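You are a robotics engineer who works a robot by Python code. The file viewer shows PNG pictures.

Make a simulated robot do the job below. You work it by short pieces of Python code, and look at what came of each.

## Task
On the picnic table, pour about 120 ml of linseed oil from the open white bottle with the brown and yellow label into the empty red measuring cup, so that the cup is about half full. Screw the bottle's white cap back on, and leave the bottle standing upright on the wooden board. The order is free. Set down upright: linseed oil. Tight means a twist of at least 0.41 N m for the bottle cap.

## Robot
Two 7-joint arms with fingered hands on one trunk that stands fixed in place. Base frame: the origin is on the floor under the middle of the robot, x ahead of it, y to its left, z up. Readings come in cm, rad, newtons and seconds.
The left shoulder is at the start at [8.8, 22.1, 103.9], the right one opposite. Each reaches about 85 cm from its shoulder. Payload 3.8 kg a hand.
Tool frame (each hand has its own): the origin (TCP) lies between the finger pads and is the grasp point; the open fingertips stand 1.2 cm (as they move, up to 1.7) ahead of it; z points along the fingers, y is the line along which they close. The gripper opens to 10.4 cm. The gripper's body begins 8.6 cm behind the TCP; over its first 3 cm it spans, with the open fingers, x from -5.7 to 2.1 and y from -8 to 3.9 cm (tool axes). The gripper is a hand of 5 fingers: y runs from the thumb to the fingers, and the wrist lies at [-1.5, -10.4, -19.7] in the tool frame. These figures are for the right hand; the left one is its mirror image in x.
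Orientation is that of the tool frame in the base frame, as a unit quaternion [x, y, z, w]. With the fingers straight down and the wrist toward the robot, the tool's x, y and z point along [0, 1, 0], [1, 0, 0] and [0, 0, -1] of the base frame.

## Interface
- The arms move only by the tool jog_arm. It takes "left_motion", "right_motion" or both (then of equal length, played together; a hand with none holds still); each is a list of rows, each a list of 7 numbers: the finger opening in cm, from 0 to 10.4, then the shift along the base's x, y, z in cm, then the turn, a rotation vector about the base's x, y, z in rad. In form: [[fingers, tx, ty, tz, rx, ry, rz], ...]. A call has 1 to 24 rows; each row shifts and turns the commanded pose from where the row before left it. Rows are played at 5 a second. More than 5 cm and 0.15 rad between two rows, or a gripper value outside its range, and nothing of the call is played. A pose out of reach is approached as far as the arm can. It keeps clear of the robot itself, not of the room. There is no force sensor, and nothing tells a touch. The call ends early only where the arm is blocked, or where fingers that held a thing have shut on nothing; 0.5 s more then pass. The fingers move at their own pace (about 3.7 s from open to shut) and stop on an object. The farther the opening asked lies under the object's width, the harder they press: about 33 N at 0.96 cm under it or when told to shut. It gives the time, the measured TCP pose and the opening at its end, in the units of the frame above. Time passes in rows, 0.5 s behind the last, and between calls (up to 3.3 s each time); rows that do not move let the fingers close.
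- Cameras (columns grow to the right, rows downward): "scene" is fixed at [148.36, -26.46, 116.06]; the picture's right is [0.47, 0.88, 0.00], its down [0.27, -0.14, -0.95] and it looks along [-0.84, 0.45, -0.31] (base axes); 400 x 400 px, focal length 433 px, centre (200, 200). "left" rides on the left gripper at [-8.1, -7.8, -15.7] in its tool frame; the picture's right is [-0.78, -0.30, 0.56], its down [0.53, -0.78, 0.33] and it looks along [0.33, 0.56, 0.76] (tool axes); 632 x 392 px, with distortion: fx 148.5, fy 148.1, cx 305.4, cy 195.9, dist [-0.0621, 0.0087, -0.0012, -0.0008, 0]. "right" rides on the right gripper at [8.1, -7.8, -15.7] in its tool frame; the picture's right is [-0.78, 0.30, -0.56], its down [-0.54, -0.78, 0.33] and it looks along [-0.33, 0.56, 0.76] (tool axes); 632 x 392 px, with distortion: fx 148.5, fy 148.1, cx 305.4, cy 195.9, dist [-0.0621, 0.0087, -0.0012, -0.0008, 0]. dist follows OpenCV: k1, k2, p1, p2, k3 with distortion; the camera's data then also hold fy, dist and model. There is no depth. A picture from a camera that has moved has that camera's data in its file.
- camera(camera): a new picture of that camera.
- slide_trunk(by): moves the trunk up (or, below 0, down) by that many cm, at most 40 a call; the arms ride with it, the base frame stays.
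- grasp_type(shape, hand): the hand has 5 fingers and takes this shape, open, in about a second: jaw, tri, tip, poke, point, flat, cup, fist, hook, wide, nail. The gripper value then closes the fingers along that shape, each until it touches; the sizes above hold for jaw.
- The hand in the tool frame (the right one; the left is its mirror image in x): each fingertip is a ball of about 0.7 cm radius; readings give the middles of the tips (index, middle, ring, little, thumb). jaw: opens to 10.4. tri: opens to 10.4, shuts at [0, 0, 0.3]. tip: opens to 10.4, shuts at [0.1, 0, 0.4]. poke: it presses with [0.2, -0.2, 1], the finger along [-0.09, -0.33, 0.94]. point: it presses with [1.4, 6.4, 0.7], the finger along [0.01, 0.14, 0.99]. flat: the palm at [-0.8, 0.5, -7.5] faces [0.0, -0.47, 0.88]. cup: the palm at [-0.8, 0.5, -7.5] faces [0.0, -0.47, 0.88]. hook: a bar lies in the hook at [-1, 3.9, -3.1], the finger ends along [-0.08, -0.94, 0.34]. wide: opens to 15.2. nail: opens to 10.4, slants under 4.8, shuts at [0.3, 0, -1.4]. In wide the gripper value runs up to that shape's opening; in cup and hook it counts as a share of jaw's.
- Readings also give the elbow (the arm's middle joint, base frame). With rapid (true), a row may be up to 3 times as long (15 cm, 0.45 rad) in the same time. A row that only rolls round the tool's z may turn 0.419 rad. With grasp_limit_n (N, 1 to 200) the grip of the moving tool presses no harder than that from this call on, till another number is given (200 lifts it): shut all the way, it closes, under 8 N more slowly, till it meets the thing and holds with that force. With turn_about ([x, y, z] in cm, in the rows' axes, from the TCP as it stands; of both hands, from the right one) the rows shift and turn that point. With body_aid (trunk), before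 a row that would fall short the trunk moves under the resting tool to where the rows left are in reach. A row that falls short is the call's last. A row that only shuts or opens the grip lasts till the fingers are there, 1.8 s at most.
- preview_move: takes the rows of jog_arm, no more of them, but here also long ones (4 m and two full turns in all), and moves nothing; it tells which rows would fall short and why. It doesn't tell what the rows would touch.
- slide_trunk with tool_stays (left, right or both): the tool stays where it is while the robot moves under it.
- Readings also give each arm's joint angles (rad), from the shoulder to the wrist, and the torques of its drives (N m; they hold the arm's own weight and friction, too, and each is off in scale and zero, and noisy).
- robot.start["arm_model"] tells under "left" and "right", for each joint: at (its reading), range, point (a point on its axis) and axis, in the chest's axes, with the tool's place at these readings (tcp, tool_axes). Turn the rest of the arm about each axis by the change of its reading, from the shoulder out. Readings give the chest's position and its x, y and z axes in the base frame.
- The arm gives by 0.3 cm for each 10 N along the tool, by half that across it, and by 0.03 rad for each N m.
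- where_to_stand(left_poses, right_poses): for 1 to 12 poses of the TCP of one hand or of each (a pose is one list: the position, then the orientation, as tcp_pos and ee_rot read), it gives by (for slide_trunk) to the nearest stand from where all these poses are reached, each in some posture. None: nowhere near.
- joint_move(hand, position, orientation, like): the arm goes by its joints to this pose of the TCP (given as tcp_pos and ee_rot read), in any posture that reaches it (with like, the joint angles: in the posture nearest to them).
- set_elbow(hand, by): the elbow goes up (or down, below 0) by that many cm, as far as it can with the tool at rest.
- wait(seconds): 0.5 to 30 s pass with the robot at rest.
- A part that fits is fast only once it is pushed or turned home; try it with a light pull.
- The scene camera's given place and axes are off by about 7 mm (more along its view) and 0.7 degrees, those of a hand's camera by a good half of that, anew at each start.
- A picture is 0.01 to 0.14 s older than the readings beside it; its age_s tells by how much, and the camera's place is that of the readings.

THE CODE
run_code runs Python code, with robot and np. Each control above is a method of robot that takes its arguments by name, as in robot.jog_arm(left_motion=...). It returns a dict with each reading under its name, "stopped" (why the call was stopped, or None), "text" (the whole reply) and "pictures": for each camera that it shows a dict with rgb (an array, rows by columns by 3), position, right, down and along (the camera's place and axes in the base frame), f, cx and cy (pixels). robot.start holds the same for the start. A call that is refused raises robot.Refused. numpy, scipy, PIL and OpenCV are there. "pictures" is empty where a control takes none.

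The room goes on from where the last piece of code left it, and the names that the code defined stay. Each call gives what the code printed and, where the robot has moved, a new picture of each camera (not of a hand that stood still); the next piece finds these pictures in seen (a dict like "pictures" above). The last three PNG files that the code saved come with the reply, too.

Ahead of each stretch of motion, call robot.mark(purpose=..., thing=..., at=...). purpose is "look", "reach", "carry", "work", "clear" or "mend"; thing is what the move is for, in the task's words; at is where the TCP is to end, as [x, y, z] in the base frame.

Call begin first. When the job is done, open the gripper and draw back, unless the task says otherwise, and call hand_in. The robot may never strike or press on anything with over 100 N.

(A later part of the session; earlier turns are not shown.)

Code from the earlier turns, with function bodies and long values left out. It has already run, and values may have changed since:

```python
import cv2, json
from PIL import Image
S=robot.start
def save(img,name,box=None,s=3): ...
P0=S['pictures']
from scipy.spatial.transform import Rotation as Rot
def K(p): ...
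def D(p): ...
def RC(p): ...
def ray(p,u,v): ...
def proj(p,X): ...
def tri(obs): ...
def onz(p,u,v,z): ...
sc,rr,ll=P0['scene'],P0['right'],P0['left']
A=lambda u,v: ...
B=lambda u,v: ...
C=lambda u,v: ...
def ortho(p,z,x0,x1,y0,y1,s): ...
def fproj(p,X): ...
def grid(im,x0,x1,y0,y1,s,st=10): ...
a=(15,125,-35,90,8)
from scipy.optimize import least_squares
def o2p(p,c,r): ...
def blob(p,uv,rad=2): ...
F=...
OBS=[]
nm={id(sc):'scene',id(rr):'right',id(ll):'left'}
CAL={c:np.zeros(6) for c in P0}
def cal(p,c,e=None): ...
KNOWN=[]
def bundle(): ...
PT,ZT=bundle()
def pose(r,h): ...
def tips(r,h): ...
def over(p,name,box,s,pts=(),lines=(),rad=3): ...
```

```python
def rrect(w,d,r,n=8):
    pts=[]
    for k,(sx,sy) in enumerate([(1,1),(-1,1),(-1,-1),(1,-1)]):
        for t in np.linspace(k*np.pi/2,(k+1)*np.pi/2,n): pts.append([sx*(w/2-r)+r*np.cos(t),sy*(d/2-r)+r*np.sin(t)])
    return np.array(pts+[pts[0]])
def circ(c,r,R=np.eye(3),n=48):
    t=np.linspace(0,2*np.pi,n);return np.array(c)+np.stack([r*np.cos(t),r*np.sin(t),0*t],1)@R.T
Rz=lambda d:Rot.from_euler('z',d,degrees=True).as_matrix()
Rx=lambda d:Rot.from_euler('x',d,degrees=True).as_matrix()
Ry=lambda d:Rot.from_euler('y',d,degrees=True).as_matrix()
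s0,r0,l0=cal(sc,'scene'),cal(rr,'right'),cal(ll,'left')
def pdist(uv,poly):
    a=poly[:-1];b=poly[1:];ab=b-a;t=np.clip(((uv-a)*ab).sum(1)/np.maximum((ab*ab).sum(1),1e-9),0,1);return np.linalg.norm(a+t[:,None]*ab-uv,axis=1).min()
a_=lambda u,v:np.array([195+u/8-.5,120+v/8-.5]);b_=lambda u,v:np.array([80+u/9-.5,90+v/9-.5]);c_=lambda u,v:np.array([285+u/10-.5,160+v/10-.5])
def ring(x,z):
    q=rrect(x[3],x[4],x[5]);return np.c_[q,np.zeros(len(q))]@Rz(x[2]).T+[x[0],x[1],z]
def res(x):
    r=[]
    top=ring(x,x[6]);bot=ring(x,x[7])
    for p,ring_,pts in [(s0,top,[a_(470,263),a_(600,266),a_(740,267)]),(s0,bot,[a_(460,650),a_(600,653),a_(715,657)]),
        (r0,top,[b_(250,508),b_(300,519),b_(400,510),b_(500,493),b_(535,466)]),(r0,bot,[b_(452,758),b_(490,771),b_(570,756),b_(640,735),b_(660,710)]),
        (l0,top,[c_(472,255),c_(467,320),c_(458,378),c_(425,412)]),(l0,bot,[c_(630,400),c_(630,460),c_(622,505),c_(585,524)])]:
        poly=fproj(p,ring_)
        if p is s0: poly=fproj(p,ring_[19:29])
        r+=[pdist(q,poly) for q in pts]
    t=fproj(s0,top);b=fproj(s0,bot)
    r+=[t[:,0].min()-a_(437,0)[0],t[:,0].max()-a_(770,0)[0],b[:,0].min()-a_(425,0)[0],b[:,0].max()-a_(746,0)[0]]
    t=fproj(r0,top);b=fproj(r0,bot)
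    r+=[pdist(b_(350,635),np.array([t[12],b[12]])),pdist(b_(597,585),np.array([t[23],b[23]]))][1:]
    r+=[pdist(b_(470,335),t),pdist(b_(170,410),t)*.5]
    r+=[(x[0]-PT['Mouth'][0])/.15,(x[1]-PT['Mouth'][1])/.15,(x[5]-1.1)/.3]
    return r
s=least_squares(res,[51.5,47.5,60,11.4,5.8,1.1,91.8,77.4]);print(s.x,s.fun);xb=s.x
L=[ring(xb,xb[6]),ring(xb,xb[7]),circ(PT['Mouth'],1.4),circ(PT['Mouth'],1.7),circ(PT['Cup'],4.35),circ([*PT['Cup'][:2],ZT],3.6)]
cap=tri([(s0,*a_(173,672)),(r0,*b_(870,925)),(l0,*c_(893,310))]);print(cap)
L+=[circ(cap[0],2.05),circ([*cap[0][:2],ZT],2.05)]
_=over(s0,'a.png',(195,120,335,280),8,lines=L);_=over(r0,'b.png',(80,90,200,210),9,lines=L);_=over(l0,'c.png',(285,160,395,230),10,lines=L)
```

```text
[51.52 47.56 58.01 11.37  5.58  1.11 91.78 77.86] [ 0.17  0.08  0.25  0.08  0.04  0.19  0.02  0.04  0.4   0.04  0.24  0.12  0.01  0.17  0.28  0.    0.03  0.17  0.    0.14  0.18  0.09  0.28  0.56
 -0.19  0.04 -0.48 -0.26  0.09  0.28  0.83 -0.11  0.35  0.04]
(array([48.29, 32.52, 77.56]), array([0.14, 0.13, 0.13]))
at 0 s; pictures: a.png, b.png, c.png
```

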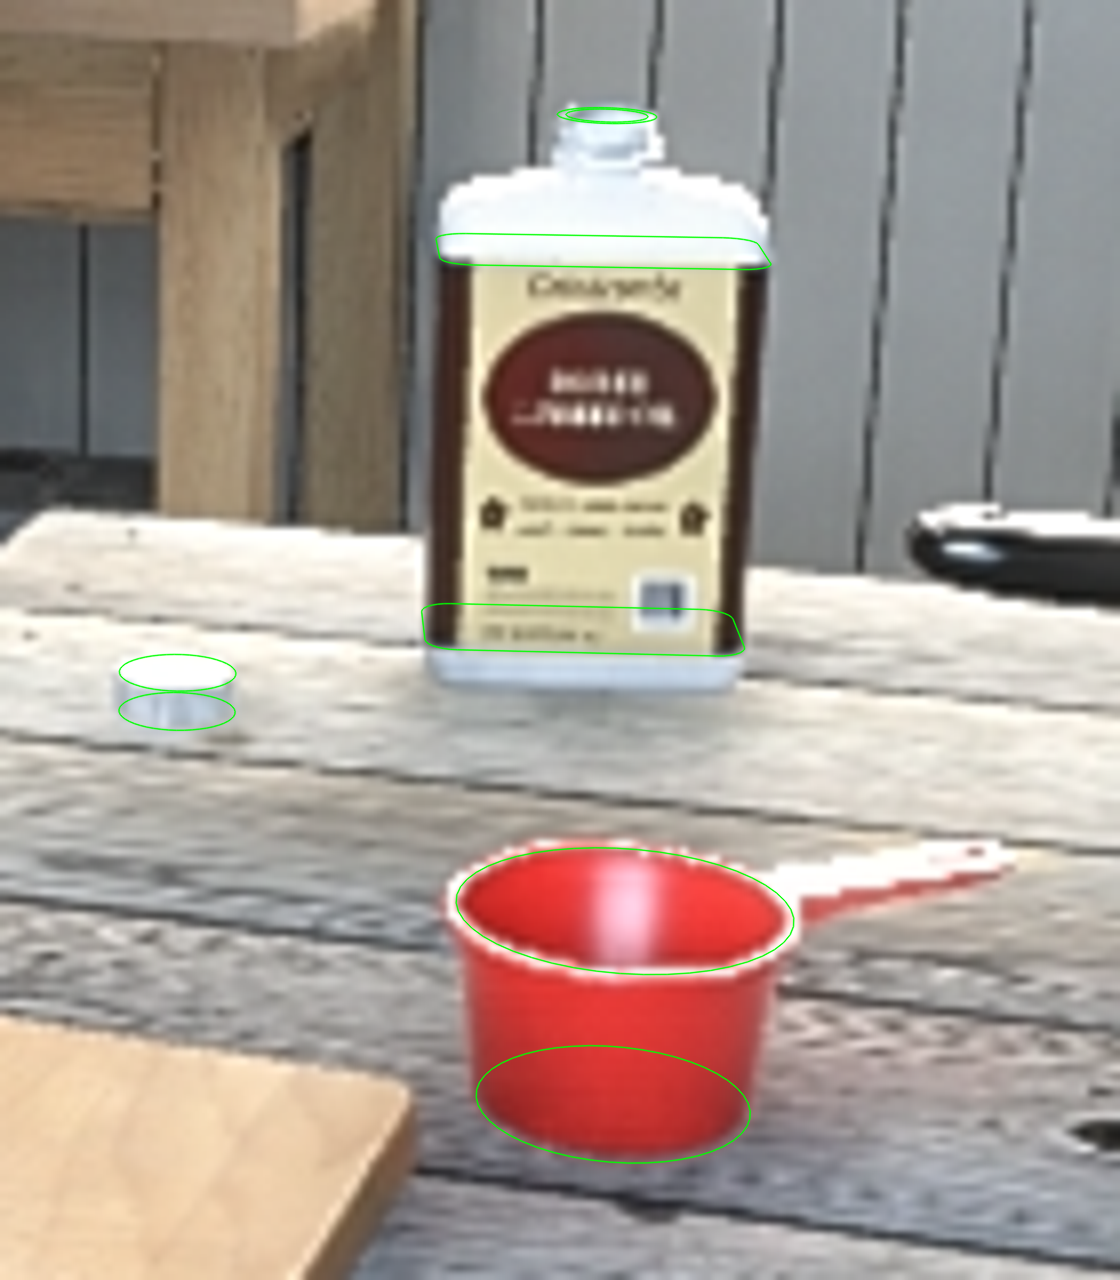

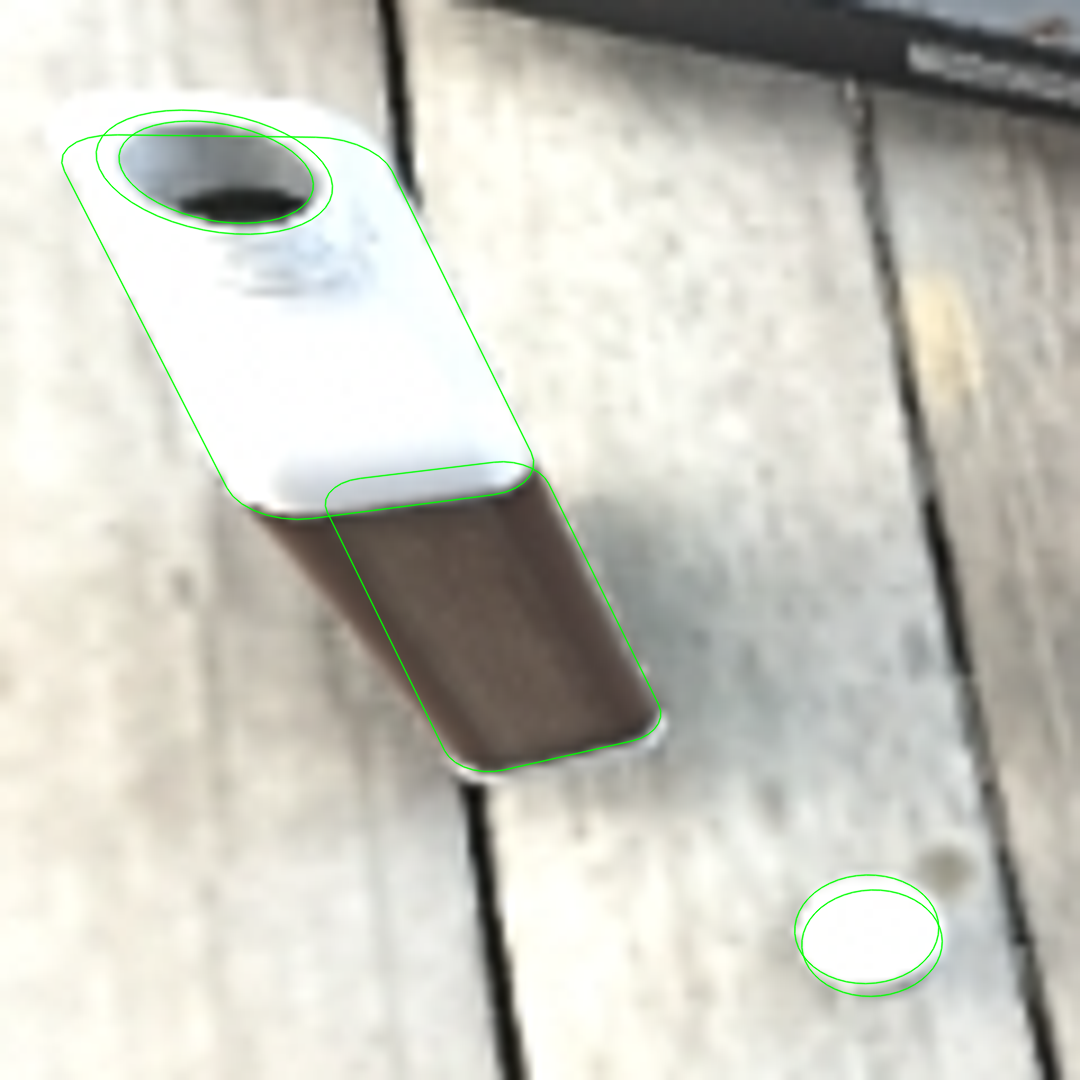

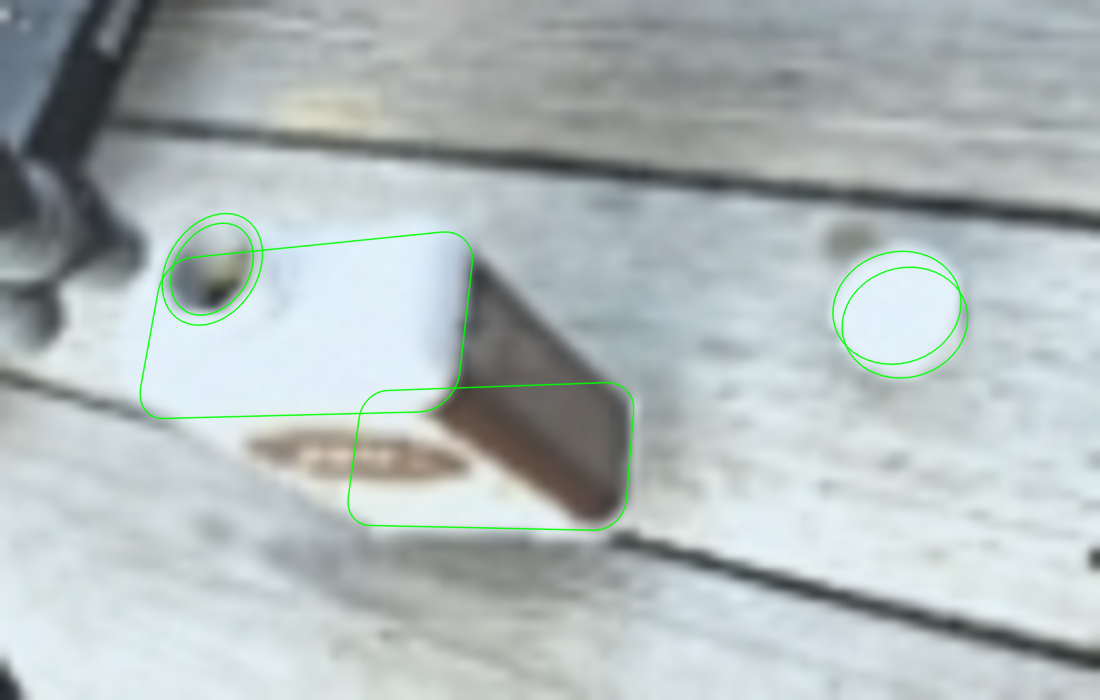

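```python
AM=S['arm_model']
def chest(r): return np.array(r['chest position'],float),np.array(r['chest axes'],float).T
CH0=chest(S)
def rod(a,t):
    Kx=np.array([[0,-a[2],a[1]],[a[2],0,-a[0]],[-a[1],a[0],0]]);return np.eye(3)+np.sin(t)*Kx+(1-np.cos(t))*Kx@Kx
MD={h:dict(at=np.array(AM[h]['at']),rg=np.array(AM[h]['range']),pt=np.array(AM[h]['point']),ax=np.array(AM[h]['axis'])/np.linalg.norm(AM[h]['axis'],axis=1)[:,None],tcp=np.array(AM[h]['tcp']),R=np.array(AM[h]['tool_axes']).T) for h in AM}
def fk(h,q,ch=None):
    m=MD[h];cp,cR=CH0 if ch is None else ch
    R=cR.copy();t=cp.copy();pts=[];axs=[]
    for i in range(7):
        pts.append(R@m['pt'][i]+t);axs.append(R@m['ax'][i])
        Ri=rod(m['ax'][i],q[i]-m['at'][i]);t=t+R@(m['pt'][i]-Ri@m['pt'][i]);R=R@Ri
    p=R@m['tcp']+t;pts=np.array(pts);axs=np.array(axs)
    J=np.vstack([np.cross(axs,p-pts).T,axs.T])
    return p,R@m['R'],pts,J
def ik(h,p,R,q0,ch=None,it=80,mid=0.0):
    m=MD[h];q=np.array(q0,float);W=np.array([1,1,1,20,20,20.])
    for k in range(it):
        pp,RR,pts,J=fk(h,q,ch);e=np.r_[p-pp,Rot.from_matrix(R@RR.T).as_rotvec()]*W;Jw=J*W[:,None]
        if np.linalg.norm(e)<.01 and (mid==0 or k>25): break
        free=np.ones(7,bool)
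        for _ in range(3):
            Jf=Jw*free;Ji=Jf.T@np.linalg.inv(Jf@Jf.T+(0.05+0.3*np.linalg.norm(e))*np.eye(6));dq=Ji@e
            hit=((q<=m['rg'][:,0]+1e-6)&(dq<0))|((q>=m['rg'][:,1]-1e-6)&(dq>0))
            if not hit.any():break
            free&=~hit
        if mid and k<25:
            c=m['rg'].mean(1);hw=(m['rg'][:,1]-m['rg'][:,0])/2;g=-((q-c)/hw)**5*mid;dq+=(np.eye(7)-np.linalg.pinv(Jw)@Jw)@g
        dq*=min(1,.4/np.abs(dq).max());q=np.clip(q+dq,m['rg'][:,0],m['rg'][:,1])
    return q,np.linalg.norm(e),pts
def marg(h,q): rg=MD[h]['rg'];return np.minimum(q-rg[:,0],rg[:,1]-q).min()
for h in MD:
    p,R,pts,J=fk(h,S[h+'_joint angles']);print(p,pts)
    print((pts-p)@R)
def side(az,pitch=0): # left hand, z horizontal toward az, index on top, pitched down
    z=np.array([1,0,0.]);x=np.array([0,0,-1.]);return Rz(az)@Ry(pitch)@np.array([x,np.cross(z,x),z]).T
def down(az): return Rz(az)@np.array([[0,1,0],[1,0,0],[0,0,-1.]]).T
rng=np.random.default_rng(0)
def sols(h,p,R,n=12,ch=None):
    out=[]
    for i in range(n):
        q0=S[h+'_joint angles'] if i==0 else rng.uniform(*MD[h]['rg'].T)
        q,e,pts=ik(h,np.array(p,float),R,q0,ch,mid=.3)
        if e<.05: out.append((marg(h,q),q,pts[3]))
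    return sorted(out,key=lambda a:-a[0])
for pit in (0,15,30):
    print('pitch',pit)
    for o in sols('left',[51.3,47.2,86.5],side(58,pit))[:5]: print(*o)
```

```text
[ 34.06  43.1  112.56] [[  8.71  15.13 103.89]
 [  8.71  22.04 103.89]
 [  8.44  30.75 102.99]
 [  9.15  51.38 103.5 ]
 [ 14.09  51.14 113.22]
 [ 23.63  44.6  132.3 ]
 [ 26.93  44.6  127.9 ]]
[[-27.97 -25.34   8.7 ]
 [-21.06 -25.34   8.7 ]
 [-12.35 -25.61   9.59]
 [  8.28 -24.9    9.07]
 [  8.04 -19.96  -0.65]
 [  1.5  -10.44 -19.73]
 [  1.5   -7.14 -15.33]]
[ 42.47   6.71 117.96] [[  8.72 -15.28 103.9 ]
 [  8.72 -22.18 103.9 ]
 [ 15.95 -23.31 108.72]
 [ 32.41 -23.28 121.2 ]
 [ 33.97 -14.54 127.53]
 [ 32.07   5.21 137.69]
 [ 35.37   5.22 133.3 ]]
[[-21.99 -33.73  14.12]
 [-28.89 -33.72  14.12]
 [-30.02 -26.51   9.29]
 [-29.99 -10.07  -3.22]
 [-21.25  -8.52  -9.55]
 [ -1.5  -10.44 -19.71]
 [ -1.49  -7.13 -15.33]]
pitch 0
0.22442737155162717 [ 0.5   0.01  0.07  1.71 -1.58 -1.58  2.78] [18.1  22.58 76.1 ]
0.22421728905991944 [ 0.5  -0.    0.08  1.71 -1.59 -1.57  2.78] [18.12 22.2  76.1 ]
pitch 15
0.33489652036326045 [ 0.58 -0.07  0.14  1.79 -1.48 -1.62  2.48] [20.09 20.51 76.89]
0.3276965952835718 [ 0.58 -0.07  0.14  1.79 -1.48 -1.61  2.48] [20.11 20.31 76.91]
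0.317925041115764 [ 0.58 -0.08  0.15  1.79 -1.49 -1.6   2.47] [20.14 20.05 76.94]
0.31138982322391706 [ 0.58 -0.09  0.15  1.79 -1.5  -1.6   2.47] [20.16 19.87 76.96]
0.29692652511911816 [ 0.58 -0.1   0.16  1.79  1.63  1.58 -0.67] [20.19 19.48 77.01]
pitch 30
0.2598447249850816 [ 0.7  -0.14  0.23  1.8  -1.42 -1.69  2.19] [23.29 18.59 78.66]
0.2580786242594637 [ 0.7  -0.14  0.23  1.8  -1.42 -1.68  2.19] [23.3  18.55 78.67]
0.24486890720891252 [ 0.7  -0.16  0.24  1.8   1.71  1.67 -0.95] [23.34 18.19 78.75]
0.08977668672131545 [-0.63  2.48  0.39  1.81 -1.81  1.78  0.68] [ 28.99  39.19 116.36]
0.08973875670027365 [-0.63  2.48  0.39  1.81 -1.81  1.78  0.68] [ 28.99  39.19 116.36]
at 0 s; pictures: none, as the robot has not moved
```

```python
from scipy.spatial.transform import Slerp, RotationSpline
from scipy.interpolate import PchipInterpolator, CubicSpline
quat=lambda R:[float(a) for a in Rot.from_matrix(R).as_quat()]
rv=lambda R:Rot.from_matrix(R).as_rotvec()
def P7(p,R): return [float(a) for a in p]+quat(R)
def rows_of(poses,grips):
    return [[float(g)]+[float(a) for a in np.r_[poses[i+1][0]-poses[i][0],rv(poses[i+1][1]@poses[i][1].T)]] for i,g in enumerate(grips)]
def path(wps,n=None,v=3.5,w=.11):
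    P=np.array([a[0] for a in wps],float);Rs=Rot.from_matrix([a[1] for a in wps])
    d=np.maximum(np.linalg.norm(np.diff(P,axis=0),axis=1)/v,(Rs[1:]*Rs[:-1].inv()).magnitude()/w)+1e-6
    t=np.r_[0,np.cumsum(d)];n=n or max(2,int(np.ceil(t[-1]*1.2)))
    u=(np.arange(n)+.5)/n;sp=np.minimum(1,np.minimum(u,1-u)/.2+.15);s=np.r_[0,np.cumsum(sp)];s=np.clip(s/s[-1]*t[-1],0,t[-1])
    pp=PchipInterpolator(t,P)(s);RR=Slerp(t,Rs)(s).as_matrix()
    return list(zip(pp,RR))
CMD={h:pose(S,h) for h in ('left','right')}
CAP=np.array([48.27,32.5,ZT])
ps=path([CMD['right'],(CAP+[0,0,9],down(35))])
print(len(ps),robot.preview_move(right_motion=rows_of(ps+[(CAP+[0,0,2],down(35))],[6.5]*len(ps)))['text'])
for c in ([72.3,1.7,99.8],):
  for a0,a1 in [(-15,40),(-25,50),(-35,60),(-45,70)]:
    print(a0,a1,robot.where_to_stand(right_poses=[P7(c,down(a)) for a in np.linspace(a0,a1,4)])['text'])
for z in (100,110,120,130):
  for x in (76,80,83): print(z,x,robot.where_to_stand(right_poses=[P7([x,-21,z],down(0))])['text'])
```

```text
16 right hand would fall short: row 15, 16 (row 15: joint 2 at its end (1 is at the shoulder); short by 1.1 cm and 0.017 rad; no clear posture reaches the last pose from here; it does with the tool turned by [0.209, 0.157, 0.0] rad about the base axes; with body_aid the robot looks for a place from which the rows are in reach)
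right fingertips at the last pose, as now bent (base frame): [[52.7, 36.3, 78.0], [53.8, 34.9, 77.9], [54.7, 33.5, 78.3], [55.4, 32.2, 80.2], [43.5, 29.1, 78.0]]
-15 40 by: None
-25 50 by: None
-35 60 by: None
-45 70 by: None
100 76 by: 0.0
100 80 by: None
100 83 by: None
110 76 by: None
110 80 by: None
110 83 by: None
120 76 by: None
120 80 by: None
120 83 by: None
130 76 by: None
130 80 by: None
130 83 by: None
at 0 s; pictures: scene
```

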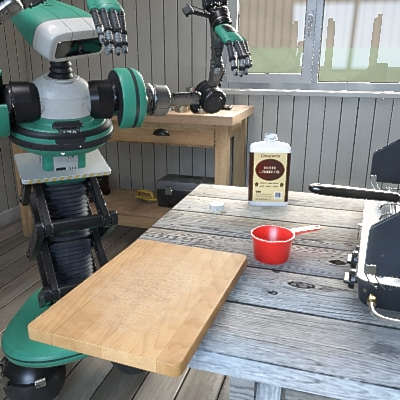

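```python
import time
Wt={'right':np.array([-1.5,-10.44,-19.72]),'left':np.array([1.5,-10.44,-19.72])}
Rf=Ry(-30)@down(0)
t0=time.time()
for z in (70,80,90,100,110,120,130,140):
    o=[]
    for x in (60,64,67,70,73,76,80,84):
        r=robot.where_to_stand(right_poses=[P7(np.array([x,-22,z])-Rf@Wt['right'],Rf)]);o.append((x,r['by']))
    print(z,o,round(time.time()-t0))
    if time.time()-t0>100:break
```

```text
70 [(60, -10.0), (64, -10.0), (67, -10.0), (70, None), (73, None), (76, None), (80, None), (84, None)] 1
80 [(60, -10.0), (64, -10.0), (67, -10.0), (70, -10.0), (73, None), (76, None), (80, None), (84, None)] 2
90 [(60, -10.0), (64, -10.0), (67, -10.0), (70, -10.0), (73, None), (76, None), (80, None), (84, None)] 3
100 [(60, -10.0), (64, -10.0), (67, -10.0), (70, -10.0), (73, None), (76, None), (80, None), (84, None)] 4
110 [(60, -10.0), (64, -10.0), (67, -10.0), (70, None), (73, None), (76, None), (80, None), (84, None)] 5
120 [(60, 0.0), (64, 0.0), (67, None), (70, None), (73, None), (76, None), (80, None), (84, None)] 6
130 [(60, 0.0), (64, None), (67, None), (70, None), (73, None), (76, None), (80, None), (84, None)] 7
140 [(60, 30.0), (64, None), (67, None), (70, None), (73, None), (76, None), (80, None), (84, None)] 8
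at 0 s; pictures: scene
```

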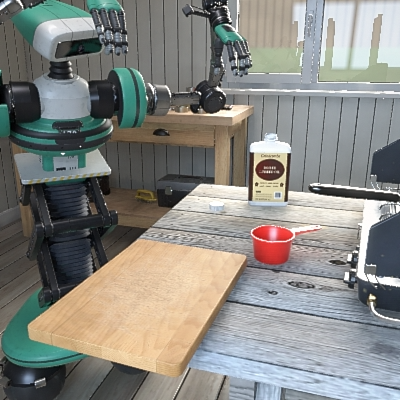

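```python
def scan(h,p,Rf,azs,n=4):
    o=[]
    for a in azs:
        s=sols(h,p,Rf(a),n)
        if s:o.append((a,round(float(s[0][0]),2)))
    return o
print('cap',scan('right',CAP+[0,0,2],down,range(20,130,10)))
for a in (45,55,65,75,90):
    ps=path([CMD['right'],(CAP+[0,0,9],down(a))])
    print(a,len(ps),robot.preview_move(right_motion=rows_of(ps+[(CAP+[0,0,5.5],down(a)),(CAP+[0,0,1.8],down(a))],[6.5]*(len(ps)+1)))['text'])
for c in ([72,2,99.8],[60,10,99],[55,5,99],[50,0,99],[50,0,92]):
    print(c,scan('right',c,down,range(-120,200,20),3))
print('left',scan('left',[72,2,86.5],lambda a:side(a,15),range(-130,50,20),3))
```

```text
cap [(50, 0.01), (60, 0.02)]
45 16 every row is in reach
right fingertips at the last pose, as now bent (base frame): [[52.0, 37.0, 77.8], [53.3, 35.8, 77.7], [54.5, 34.6, 78.1], [55.4, 33.4, 80.0], [44.1, 28.3, 77.8]]
55 16 every row is in reach
right fingertips at the last pose, as now bent (base frame): [[51.1, 37.5, 77.8], [52.6, 36.7, 77.7], [54.0, 35.7, 78.1], [55.1, 34.7, 80.0], [44.9, 27.6, 77.8]]
65 16 every row is in reach
right fingertips at the last pose, as now bent (base frame): [[50.2, 38.0, 77.8], [51.8, 37.3, 77.7], [53.3, 36.6, 78.1], [54.6, 35.8, 80.0], [45.8, 27.1, 77.8]]
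75 16 right hand would fall short: row 14, 15 (row 14: joint 7 at its end (1 is at the shoulder); short by 1.3 cm and 0.035 rad; another posture of the arm reaches the last pose; with body_aid the robot looks for a place from which the rows are in reach)
right fingertips at the last pose, as now bent (base frame): [[49.2, 38.2, 77.8], [50.9, 37.9, 77.7], [52.5, 37.4, 78.1], [53.9, 36.8, 80.0], [46.8, 26.7, 77.8]]
90 19 right hand would fall short: row 15, 16, 17, 18 (row 15: joint 7 at its end (1 is at the shoulder); short by 2.8 cm and 0.122 rad; the last pose is in reach with the trunk moved by -10.0 cm; with body_aid the robot looks for a place from which the rows are in reach)
right fingertips at the last pose, as now bent (base frame): [[47.6, 38.2, 77.7], [49.3, 38.3, 77.6], [51.0, 38.3, 78.0], [52.5, 38.1, 79.9], [48.2, 26.5, 77.8]]
[72, 2, 99.8] [(-20, 0.26), (0, 0.42), (20, 0.26)]
[60, 10, 99] [(-40, 0.16), (-20, 0.33), (0, 0.47), (20, 0.57), (40, 0.56), (100, 0.35)]
[55, 5, 99] [(-80, 0.0), (-60, 0.15), (-40, 0.28), (-20, 0.41), (0, 0.54), (20, 0.68), (40, 0.44), (80, 0.73), (140, 0.11)]
[50, 0, 99] [(-120, 0.0), (-100, 0.0), (-80, 0.07), (-60, 0.17), (-40, 0.26), (-20, 0.36), (0, 0.49), (20, 0.54), (40, 0.5), (60, 0.05), (80, 0.68), (140, 0.31), (180, 0.0)]
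[50, 0, 92] [(-120, 0.0), (-100, 0.06), (-80, 0.15), (-60, 0.24), (-40, 0.33), (-20, 0.43), (0, 0.49), (20, 0.45), (40, 0.49), (60, 0.06), (80, 0.0), (100, 0.0), (140, 0.26), (180, 0.07)]
left [(-90, 0.4), (-70, 0.83), (-30, 0.32), (10, 0.06)]
at 0 s; pictures: scene
```

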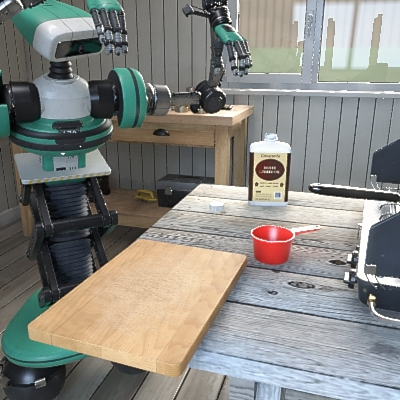

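```python
LOG=[S];GR={'left':10.4,'right':10.4}
def show(r,hs=('left','right')):
    print('t',r['time'],'stopped',r['stopped'],'chest',r['chest position'])
    for h in hs:
        p,R=pose(r,h);print(h,p,'err',p-CMD[h][0],np.degrees(rv(R@CMD[h][1].T)),'grip',r[h+'_grip_width'],'\n  q',r[h+'_joint angles'],'\n  tq',r[h+'_joint torques'],'elbow',r[h+'_elbow'])
def jog(left=None,right=None,gl=None,gr=None,**kw):
    a={};ps={'left':left,'right':right};gs={'left':gl,'right':gr}
    for h in ps:
        if ps[h] is None: continue
        n=len(ps[h])-1;g=GR[h] if gs[h] is None else gs[h];g=list(g) if hasattr(g,'__len__') else [g]*n
        a[h+'_motion']=rows_of([CMD[h]]+list(ps[h][1:]),g);gs[h]=g
    r=robot.jog_arm(**a,**kw);LOG.append(r)
    for h in ps:
        if ps[h] is not None:
            CMD[h]=(np.array(ps[h][-1][0],float),ps[h][-1][1]) if not r['stopped'] else pose(r,h);GR[h]=gs[h][-1]
    if r['stopped']: print('STOPPED',r['stopped'])
    return r
robot.mark(purpose='reach',thing='white cap',at=list(map(float,CAP+[0,0,2])))
r=robot.grasp_type(shape='tri',hand='right')
ps=path([CMD['right'],(CAP+[-1,-5,15],down(44)),(CAP+[0,0,6.5],down(52))])
r=jog(right=ps,gr=6.2);show(r,['right']);print(r['text'],r['pictures'].keys())
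```

```text
t 4.8 stopped None chest [4.92, 0.05, 104.85]
right [48.34 32.4  82.71] err [ 0.07 -0.1   0.09] [ 0.25  0.03 -0.07] grip 6.11 
  q [1.873, -0.375, -1.646, 1.038, -1.873, 0.953, -2.508] 
  tq [13.9, 1.41, 6.23, -0.39, -0.36, -0.67, 0.01] elbow [34.76, -8.7, 104.36]
time: 4.8
left_tcp_pos: [34.29, 43.35, 112.55]
left_ee_rot: [0.707, 0.707, 0.0, 0.0]
left_grip_width: 10.37
left_shape: jaw
left_fingertips: [[-0.54, 5.76, 0.27], [1.06, 5.83, 0.28], [2.77, 5.98, -0.05], [4.29, 5.65, -1.96], [0.03, -5.98, 0.15]]
left_joint angles: [-0.003, 1.464, 1.381, 1.974, 1.696, -2.011, 0.332]
left_joint torques: [4.8, 11.55, 3.99, -1.11, -0.17, 0.77, 0.07]
left_elbow: [9.57, 51.84, 103.32]
right_tcp_pos: [48.34, 32.4, 82.71]
right_ee_rot: [0.326, 0.945, 0.002, -0.001]
right_grip_width: 6.11
right_shape: tri
right_fingertips: [[0.85, 3.75, 0.42], [-0.85, 3.85, 0.4], [-2.51, -0.72, -5.5], [-3.7, -0.8, -6.08], [0.04, -3.86, 0.31]]
right_joint angles: [1.873, -0.375, -1.646, 1.038, -1.873, 0.953, -2.508]
right_joint torques: [13.9, 1.41, 6.23, -0.39, -0.36, -0.67, 0.01]
right_elbow: [34.76, -8.7, 104.36]
right joints allow a turn about the tool's z of: [0.175, -0.175]
trunk travel left (down, up): [-13.1, 32.5]
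chest position: [4.92, 0.05, 104.85]
chest axes: [[0.9618, 0.0, -0.2739], [0.0, 1.0, -0.0001], [0.2739, 0.0001, 0.9618]] dict_keys([])
at 5 s; pictures: scene, right
```

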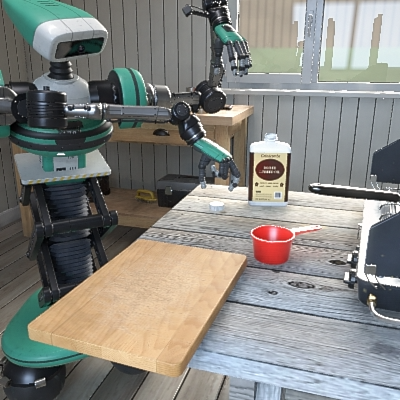

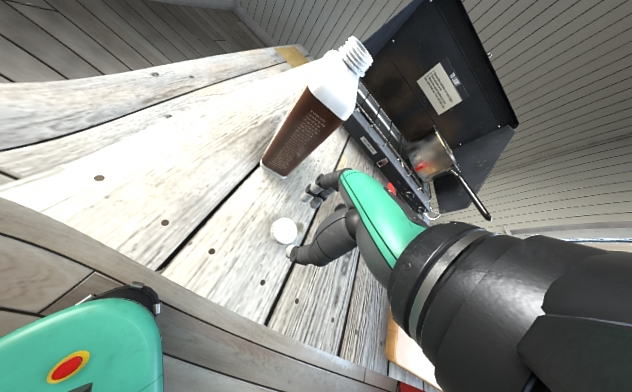

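```python
P1=dict(seen);R1=LOG[-1];r1=P1['right']
print(r1['position'],pose(R1,'right')[0]+pose(R1,'right')[1]@[8.1,-7.8,-15.7])
for n in ('n1','n2','n3','n4'):
    uv=fproj(cal(r1,'right'),PT[n])[0];b=blob(r1,uv,6);print(n,uv,b)
def cent(p,uv,rad=6):
    g=np.asarray(p['rgb']).astype(float).mean(2);u,v=np.round(uv).astype(int);w=g[v-rad:v+rad+1,u-rad:u+rad+1]
    bg=np.median(w);lo=w.min();m=np.clip(((bg-w)/(bg-lo)-.3)/.4,0,1)
    nl,lab=cv2.connectedComponents((m>0).astype(np.uint8));i=np.unravel_index(w.argmin(),w.shape);m*=lab==lab[i]
    yy,xx=np.mgrid[-rad:rad+1,-rad:rad+1];return np.array([u+(m*xx).sum()/m.sum(),v+(m*yy).sum()/m.sum()])
for n,uv in dict(n1=(99,178),n2=(164,223),n3=(211,251),n4=(262,282)).items():
    b=cent(r1,uv,7);print(b);OBS.append((n,'right',r1,b,.3))
print(fproj(cal(r1,'right'),[PT['n5'],PT['n6']]))
PT,ZT=bundle()
L=[ring(xb,xb[6]),ring(xb,xb[7]),circ(PT['Mouth'],1.7),circ([*CAP[:2],ZT+1.6],2.05),circ([*CAP[:2],ZT],2.05)]
_=over(cal(r1,'right'),'a.png',(245,160,345,280),10,tips(R1,'right'),L)
_=over(cal(r1,'right'),'b.png',(245,25,385,185),7,(),L)
_=over(cal(P1['scene'],'scene'),'c.png',(185,125,300,225),10,tips(R1,'right'),L)
```

```text
[37.12 31.26 98.46] [37.16 31.18 98.41]
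n1 [100.06 179.7 ] [ 94.95 177.75]
n2 [164.68 223.06] [162.25 223.05]
n3 [211.47 251.69] [209.85 252.05]
n4 [261.73 282.22] [261.75 283.05]
[ 98.82 177.64]
[164.59 222.38]
[211.35 250.98]
[262.21 282.08]
[[295.64 300.93]
 [330.79 319.4 ]]
scene [ 0.05 -0.22  1.09] [-0.04  0.18 -0.22] sd [0.37 0.41 0.71] [0.18 0.18 0.31]
right [ 0.23 -0.12 -0.6 ] [ 0.08 -0.14  0.22] sd [0.26 0.2  0.38] [0.17 0.22 0.21]
left [0.46 0.21 0.47] [-0.13  0.07  0.06] sd [0.28 0.23 0.36] [0.22 0.23 0.18]
table 76.42349596886147 0.4166239042255481 rms 0.5648741583395318
at 5 s; pictures: a.png, b.png, c.png
```

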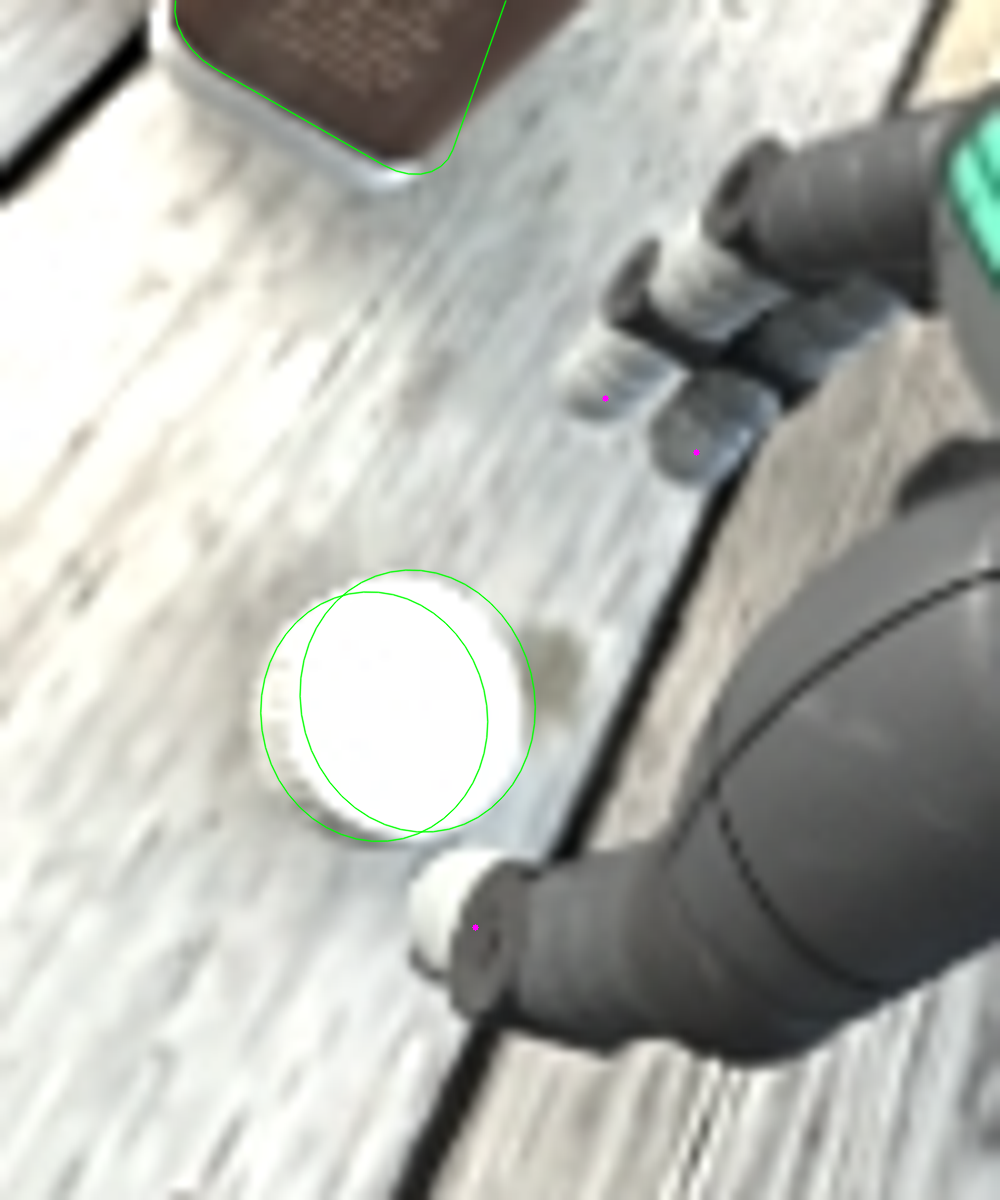

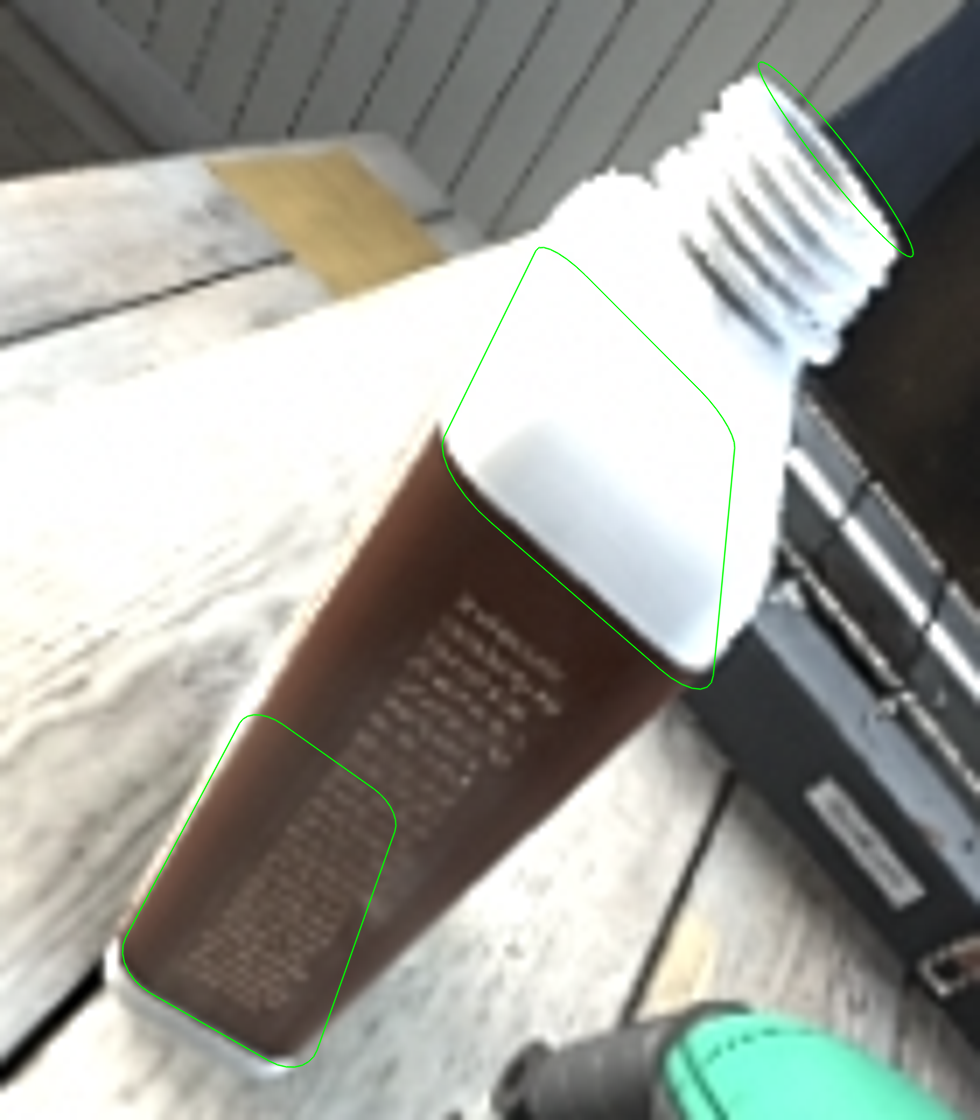

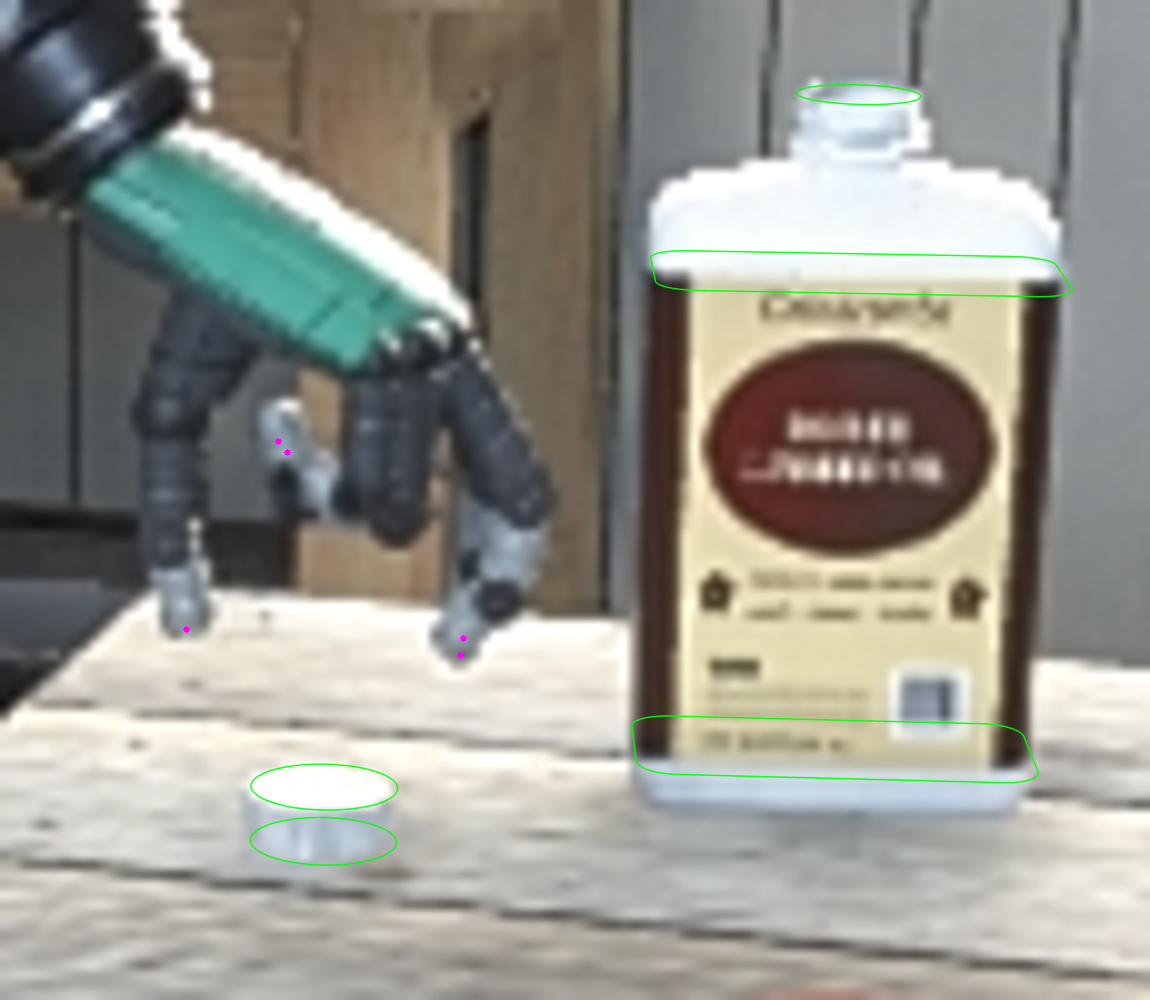

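```python
T=tips(R1,'right');s1=P1['scene']
z_=lambda box,s:(lambda u,v:np.array([box[0]+u/s-.5,box[1]+v/s-.5]))
f=z_((185,125),10);g=z_((245,160),10);h=z_((245,25),7)
KNOWN+= [(T[4],'scene',s1,f(183,613),.35),(T[1],'scene',s1,f(457,639),.35),(T[1],'right',r1,g(693,444),.7),(T[0],'right',r1,g(598,383),.7),(T[4],'right',r1,g(460,915),1.2)]
f0=z_((80,0),7);T0=tips(S,'right');TL=tips(S,'left')
KNOWN+=[(T0[1],'scene',sc,f0(262,368),.5),(T0[0],'scene',sc,f0(313,362),.5),(TL[4],'scene',sc,f0(957,504),.5),(TL[0],'scene',sc,f0(1088,513),.5),(TL[1],'scene',sc,f0(1125,518),.5)]
OBS.append(('Mouth','right',r1,h(826,164),.5))
OBS+=[('Cap','right',r1,g(407,703),.6),('Cap','scene',s1,f(318,789),.4),('Cap','right',rr,b_(870,927),.5),('Cap','left',ll,c_(895,308),.6)]
PT,ZT=bundle();print(PT)
CAP=np.array([*PT['Cap'][:2],ZT])
L=[circ(PT['Mouth'],1.65),circ([*CAP[:2],ZT+1.6],2.05),circ([*CAP[:2],ZT],2.05)]
_=over(cal(r1,'right'),'a.png',(245,160,345,280),8,tips(R1,'right'),L)
_=over(cal(P1['scene'],'scene'),'c.png',(185,125,300,225),8,tips(R1,'right'),L)
```

```text
scene [-0.09  0.07  0.41] [-0.13  0.27 -0.12] sd [0.31 0.25 0.25] [0.12 0.15 0.11]
right [ 0.33  0.1  -0.29] [ 0.17 -0.17  0.46] sd [0.07 0.09 0.11] [0.15 0.09 0.12]
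left [0.54 0.14 0.7 ] [-0.06  0.09  0.13] sd [0.22 0.18 0.21] [0.17 0.24 0.17]
table 76.0316150716049 0.08711051114280065 rms 0.5813321656232873
out n1 scene [ 1.68 -2.  ]
{'Cap': array([48.36, 32.4 , 77.48]), 'Cup': array([81.28, 26.63, 81.57]), 'Mouth': array([51.62, 47.42, 96.38]), 'Pot': array([96.81, 21.78, 96.11]), 'k1': array([93.2 , 18.06, 76.02]), 'k2': array([93.26, 24.49, 76.03]), 'k3': array([89.49, 37.39, 76.04]), 'n1': array([28.25, 42.03, 76.02]), 'n2': array([33.76, 36.26, 76.03]), 'n3': array([38.24, 31.84, 76.03]), 'n4': array([43.78, 26.09, 76.05]), 'n5': array([48.21, 21.63, 76.03]), 'n6': array([53.74, 16.06, 76.03]), 'n7': array([63.99,  5.99, 76.03])}
at 5 s; pictures: a.png, c.png
```

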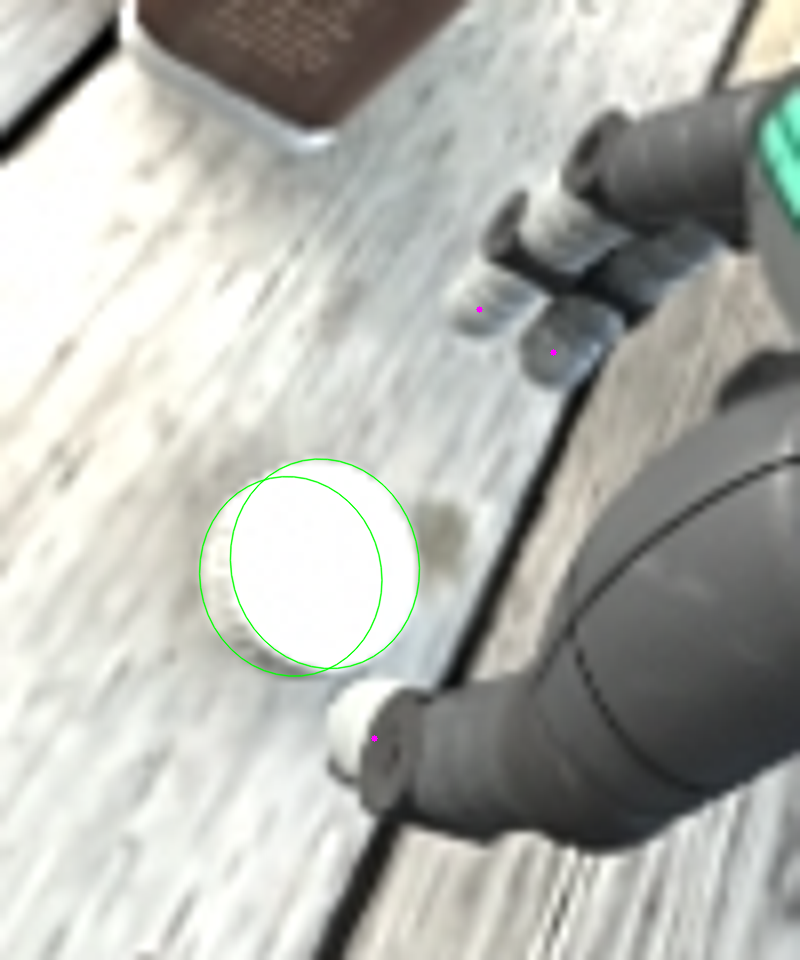

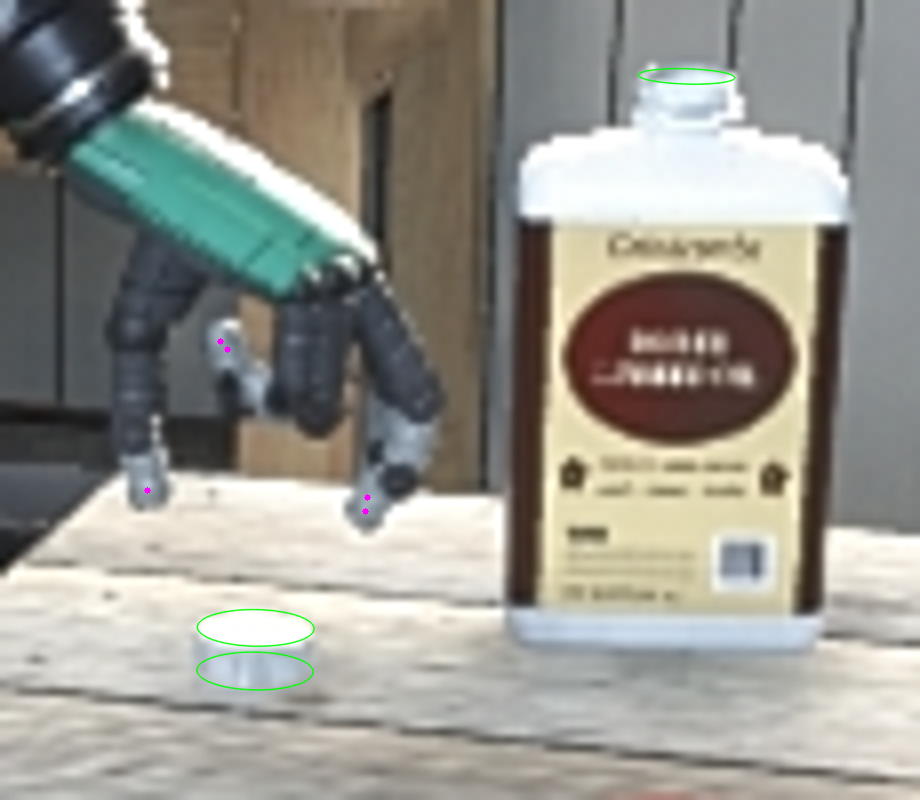

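```python
tg=(np.array([48.32,32.45,77.25]),down(52))
ps=path([CMD['right'],tg],n=4)
r=jog(right=ps+[tg,tg,tg],gr=[6.2,6.2,5.8,5.4,5.4,2.8,2.8],grasp_limit_n=20);show(r,['right']);print(r['right_fingertips'],tips(r,'right'))
```

```text
t 7.2 stopped None chest [5.02, -0.12, 104.99]
right [48.37 32.43 77.32] err [ 0.05 -0.02  0.07] [ 0.36 -0.   -0.07] grip 3.33 
  q [1.714, -0.384, -1.649, 1.004, -2.023, 0.92, -2.512] 
  tq [13.14, -0.99, 6.39, 0.44, -0.27, -0.58, -0.01] elbow [34.57, -8.4, 100.17]
[[0.88, 2.34, 0.45], [-0.92, 2.57, 0.24], [-2.45, -0.72, -6.2], [-3.66, -0.71, -6.64], [-0.03, -2.29, 0.29]] [[49.12 34.82 76.89]
 [50.68 33.89 77.09]
 [49.85 30.31 83.51]
 [50.81 29.57 83.94]
 [46.98 30.61 77.02]]
at 7 s; pictures: scene, right
```

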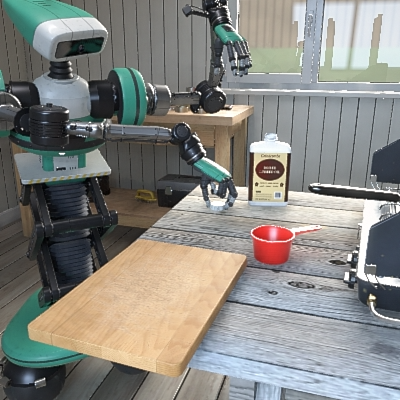

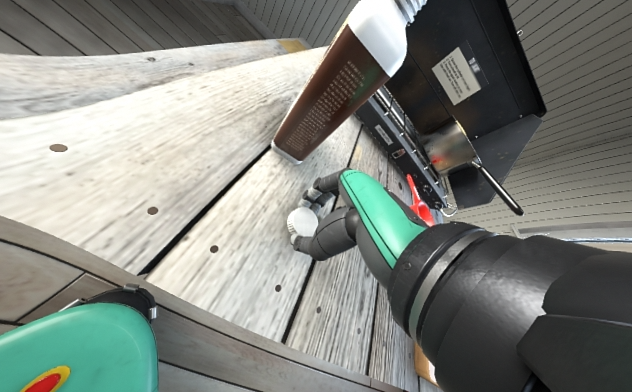

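```python
P2=dict(seen);R2=LOG[-1];r2=P2['right']
for n,uv in dict(n1=(58,148),n2=(152,211),n3=(214,249),n4=(278,288),n5=(319,310)).items():
    b=cent(r2,uv,14 if n=='n1' else 8 if n<'n4' else 5);print(b,fproj(cal(r2,'right'),PT[n]));OBS.append((n,'right',r2,b,.4))
PT,ZT=bundle()
L=[circ(PT['Mouth'],1.65),circ([*CAP[:2],ZT+1.55],2.05),circ([*CAP[:2],ZT],2.05)]
_=over(cal(r2,'right'),'a.png',(265,170,355,270),10,tips(R2,'right'),L)
save(r2,'b.png',(265,170,355,270),10)
_=over(cal(P2['scene'],'scene'),'c.png',(185,160,255,225),12,tips(R2,'right'),L)
```

```text
[ 58.09 147.63] [[ 54.31 147.34]]
[152.25 210.39] [[150.01 210.3 ]]
[213.66 248.7 ] [[212.19 248.92]]
[277.68 287.83] [[276.8  288.22]]
[318.42 309.54] [[317.68 310.39]]
scene [0.05 0.11 0.31] [-0.11  0.2  -0.14] sd [0.31 0.25 0.25] [0.12 0.15 0.11]
right [ 0.27  0.15 -0.39] [ 0.3  -0.03  0.42] sd [0.08 0.08 0.1 ] [0.14 0.09 0.12]
left [0.53 0.14 0.67] [-0.06  0.09  0.06] sd [0.22 0.18 0.21] [0.18 0.24 0.17]
table 76.02614564351737 0.08273870789733442 rms 0.8284149285930978
out n1 right [5.47 1.1 ]
out n2 right [-2.95 -0.21]
at 7 s; pictures: a.png, b.png, c.png
```

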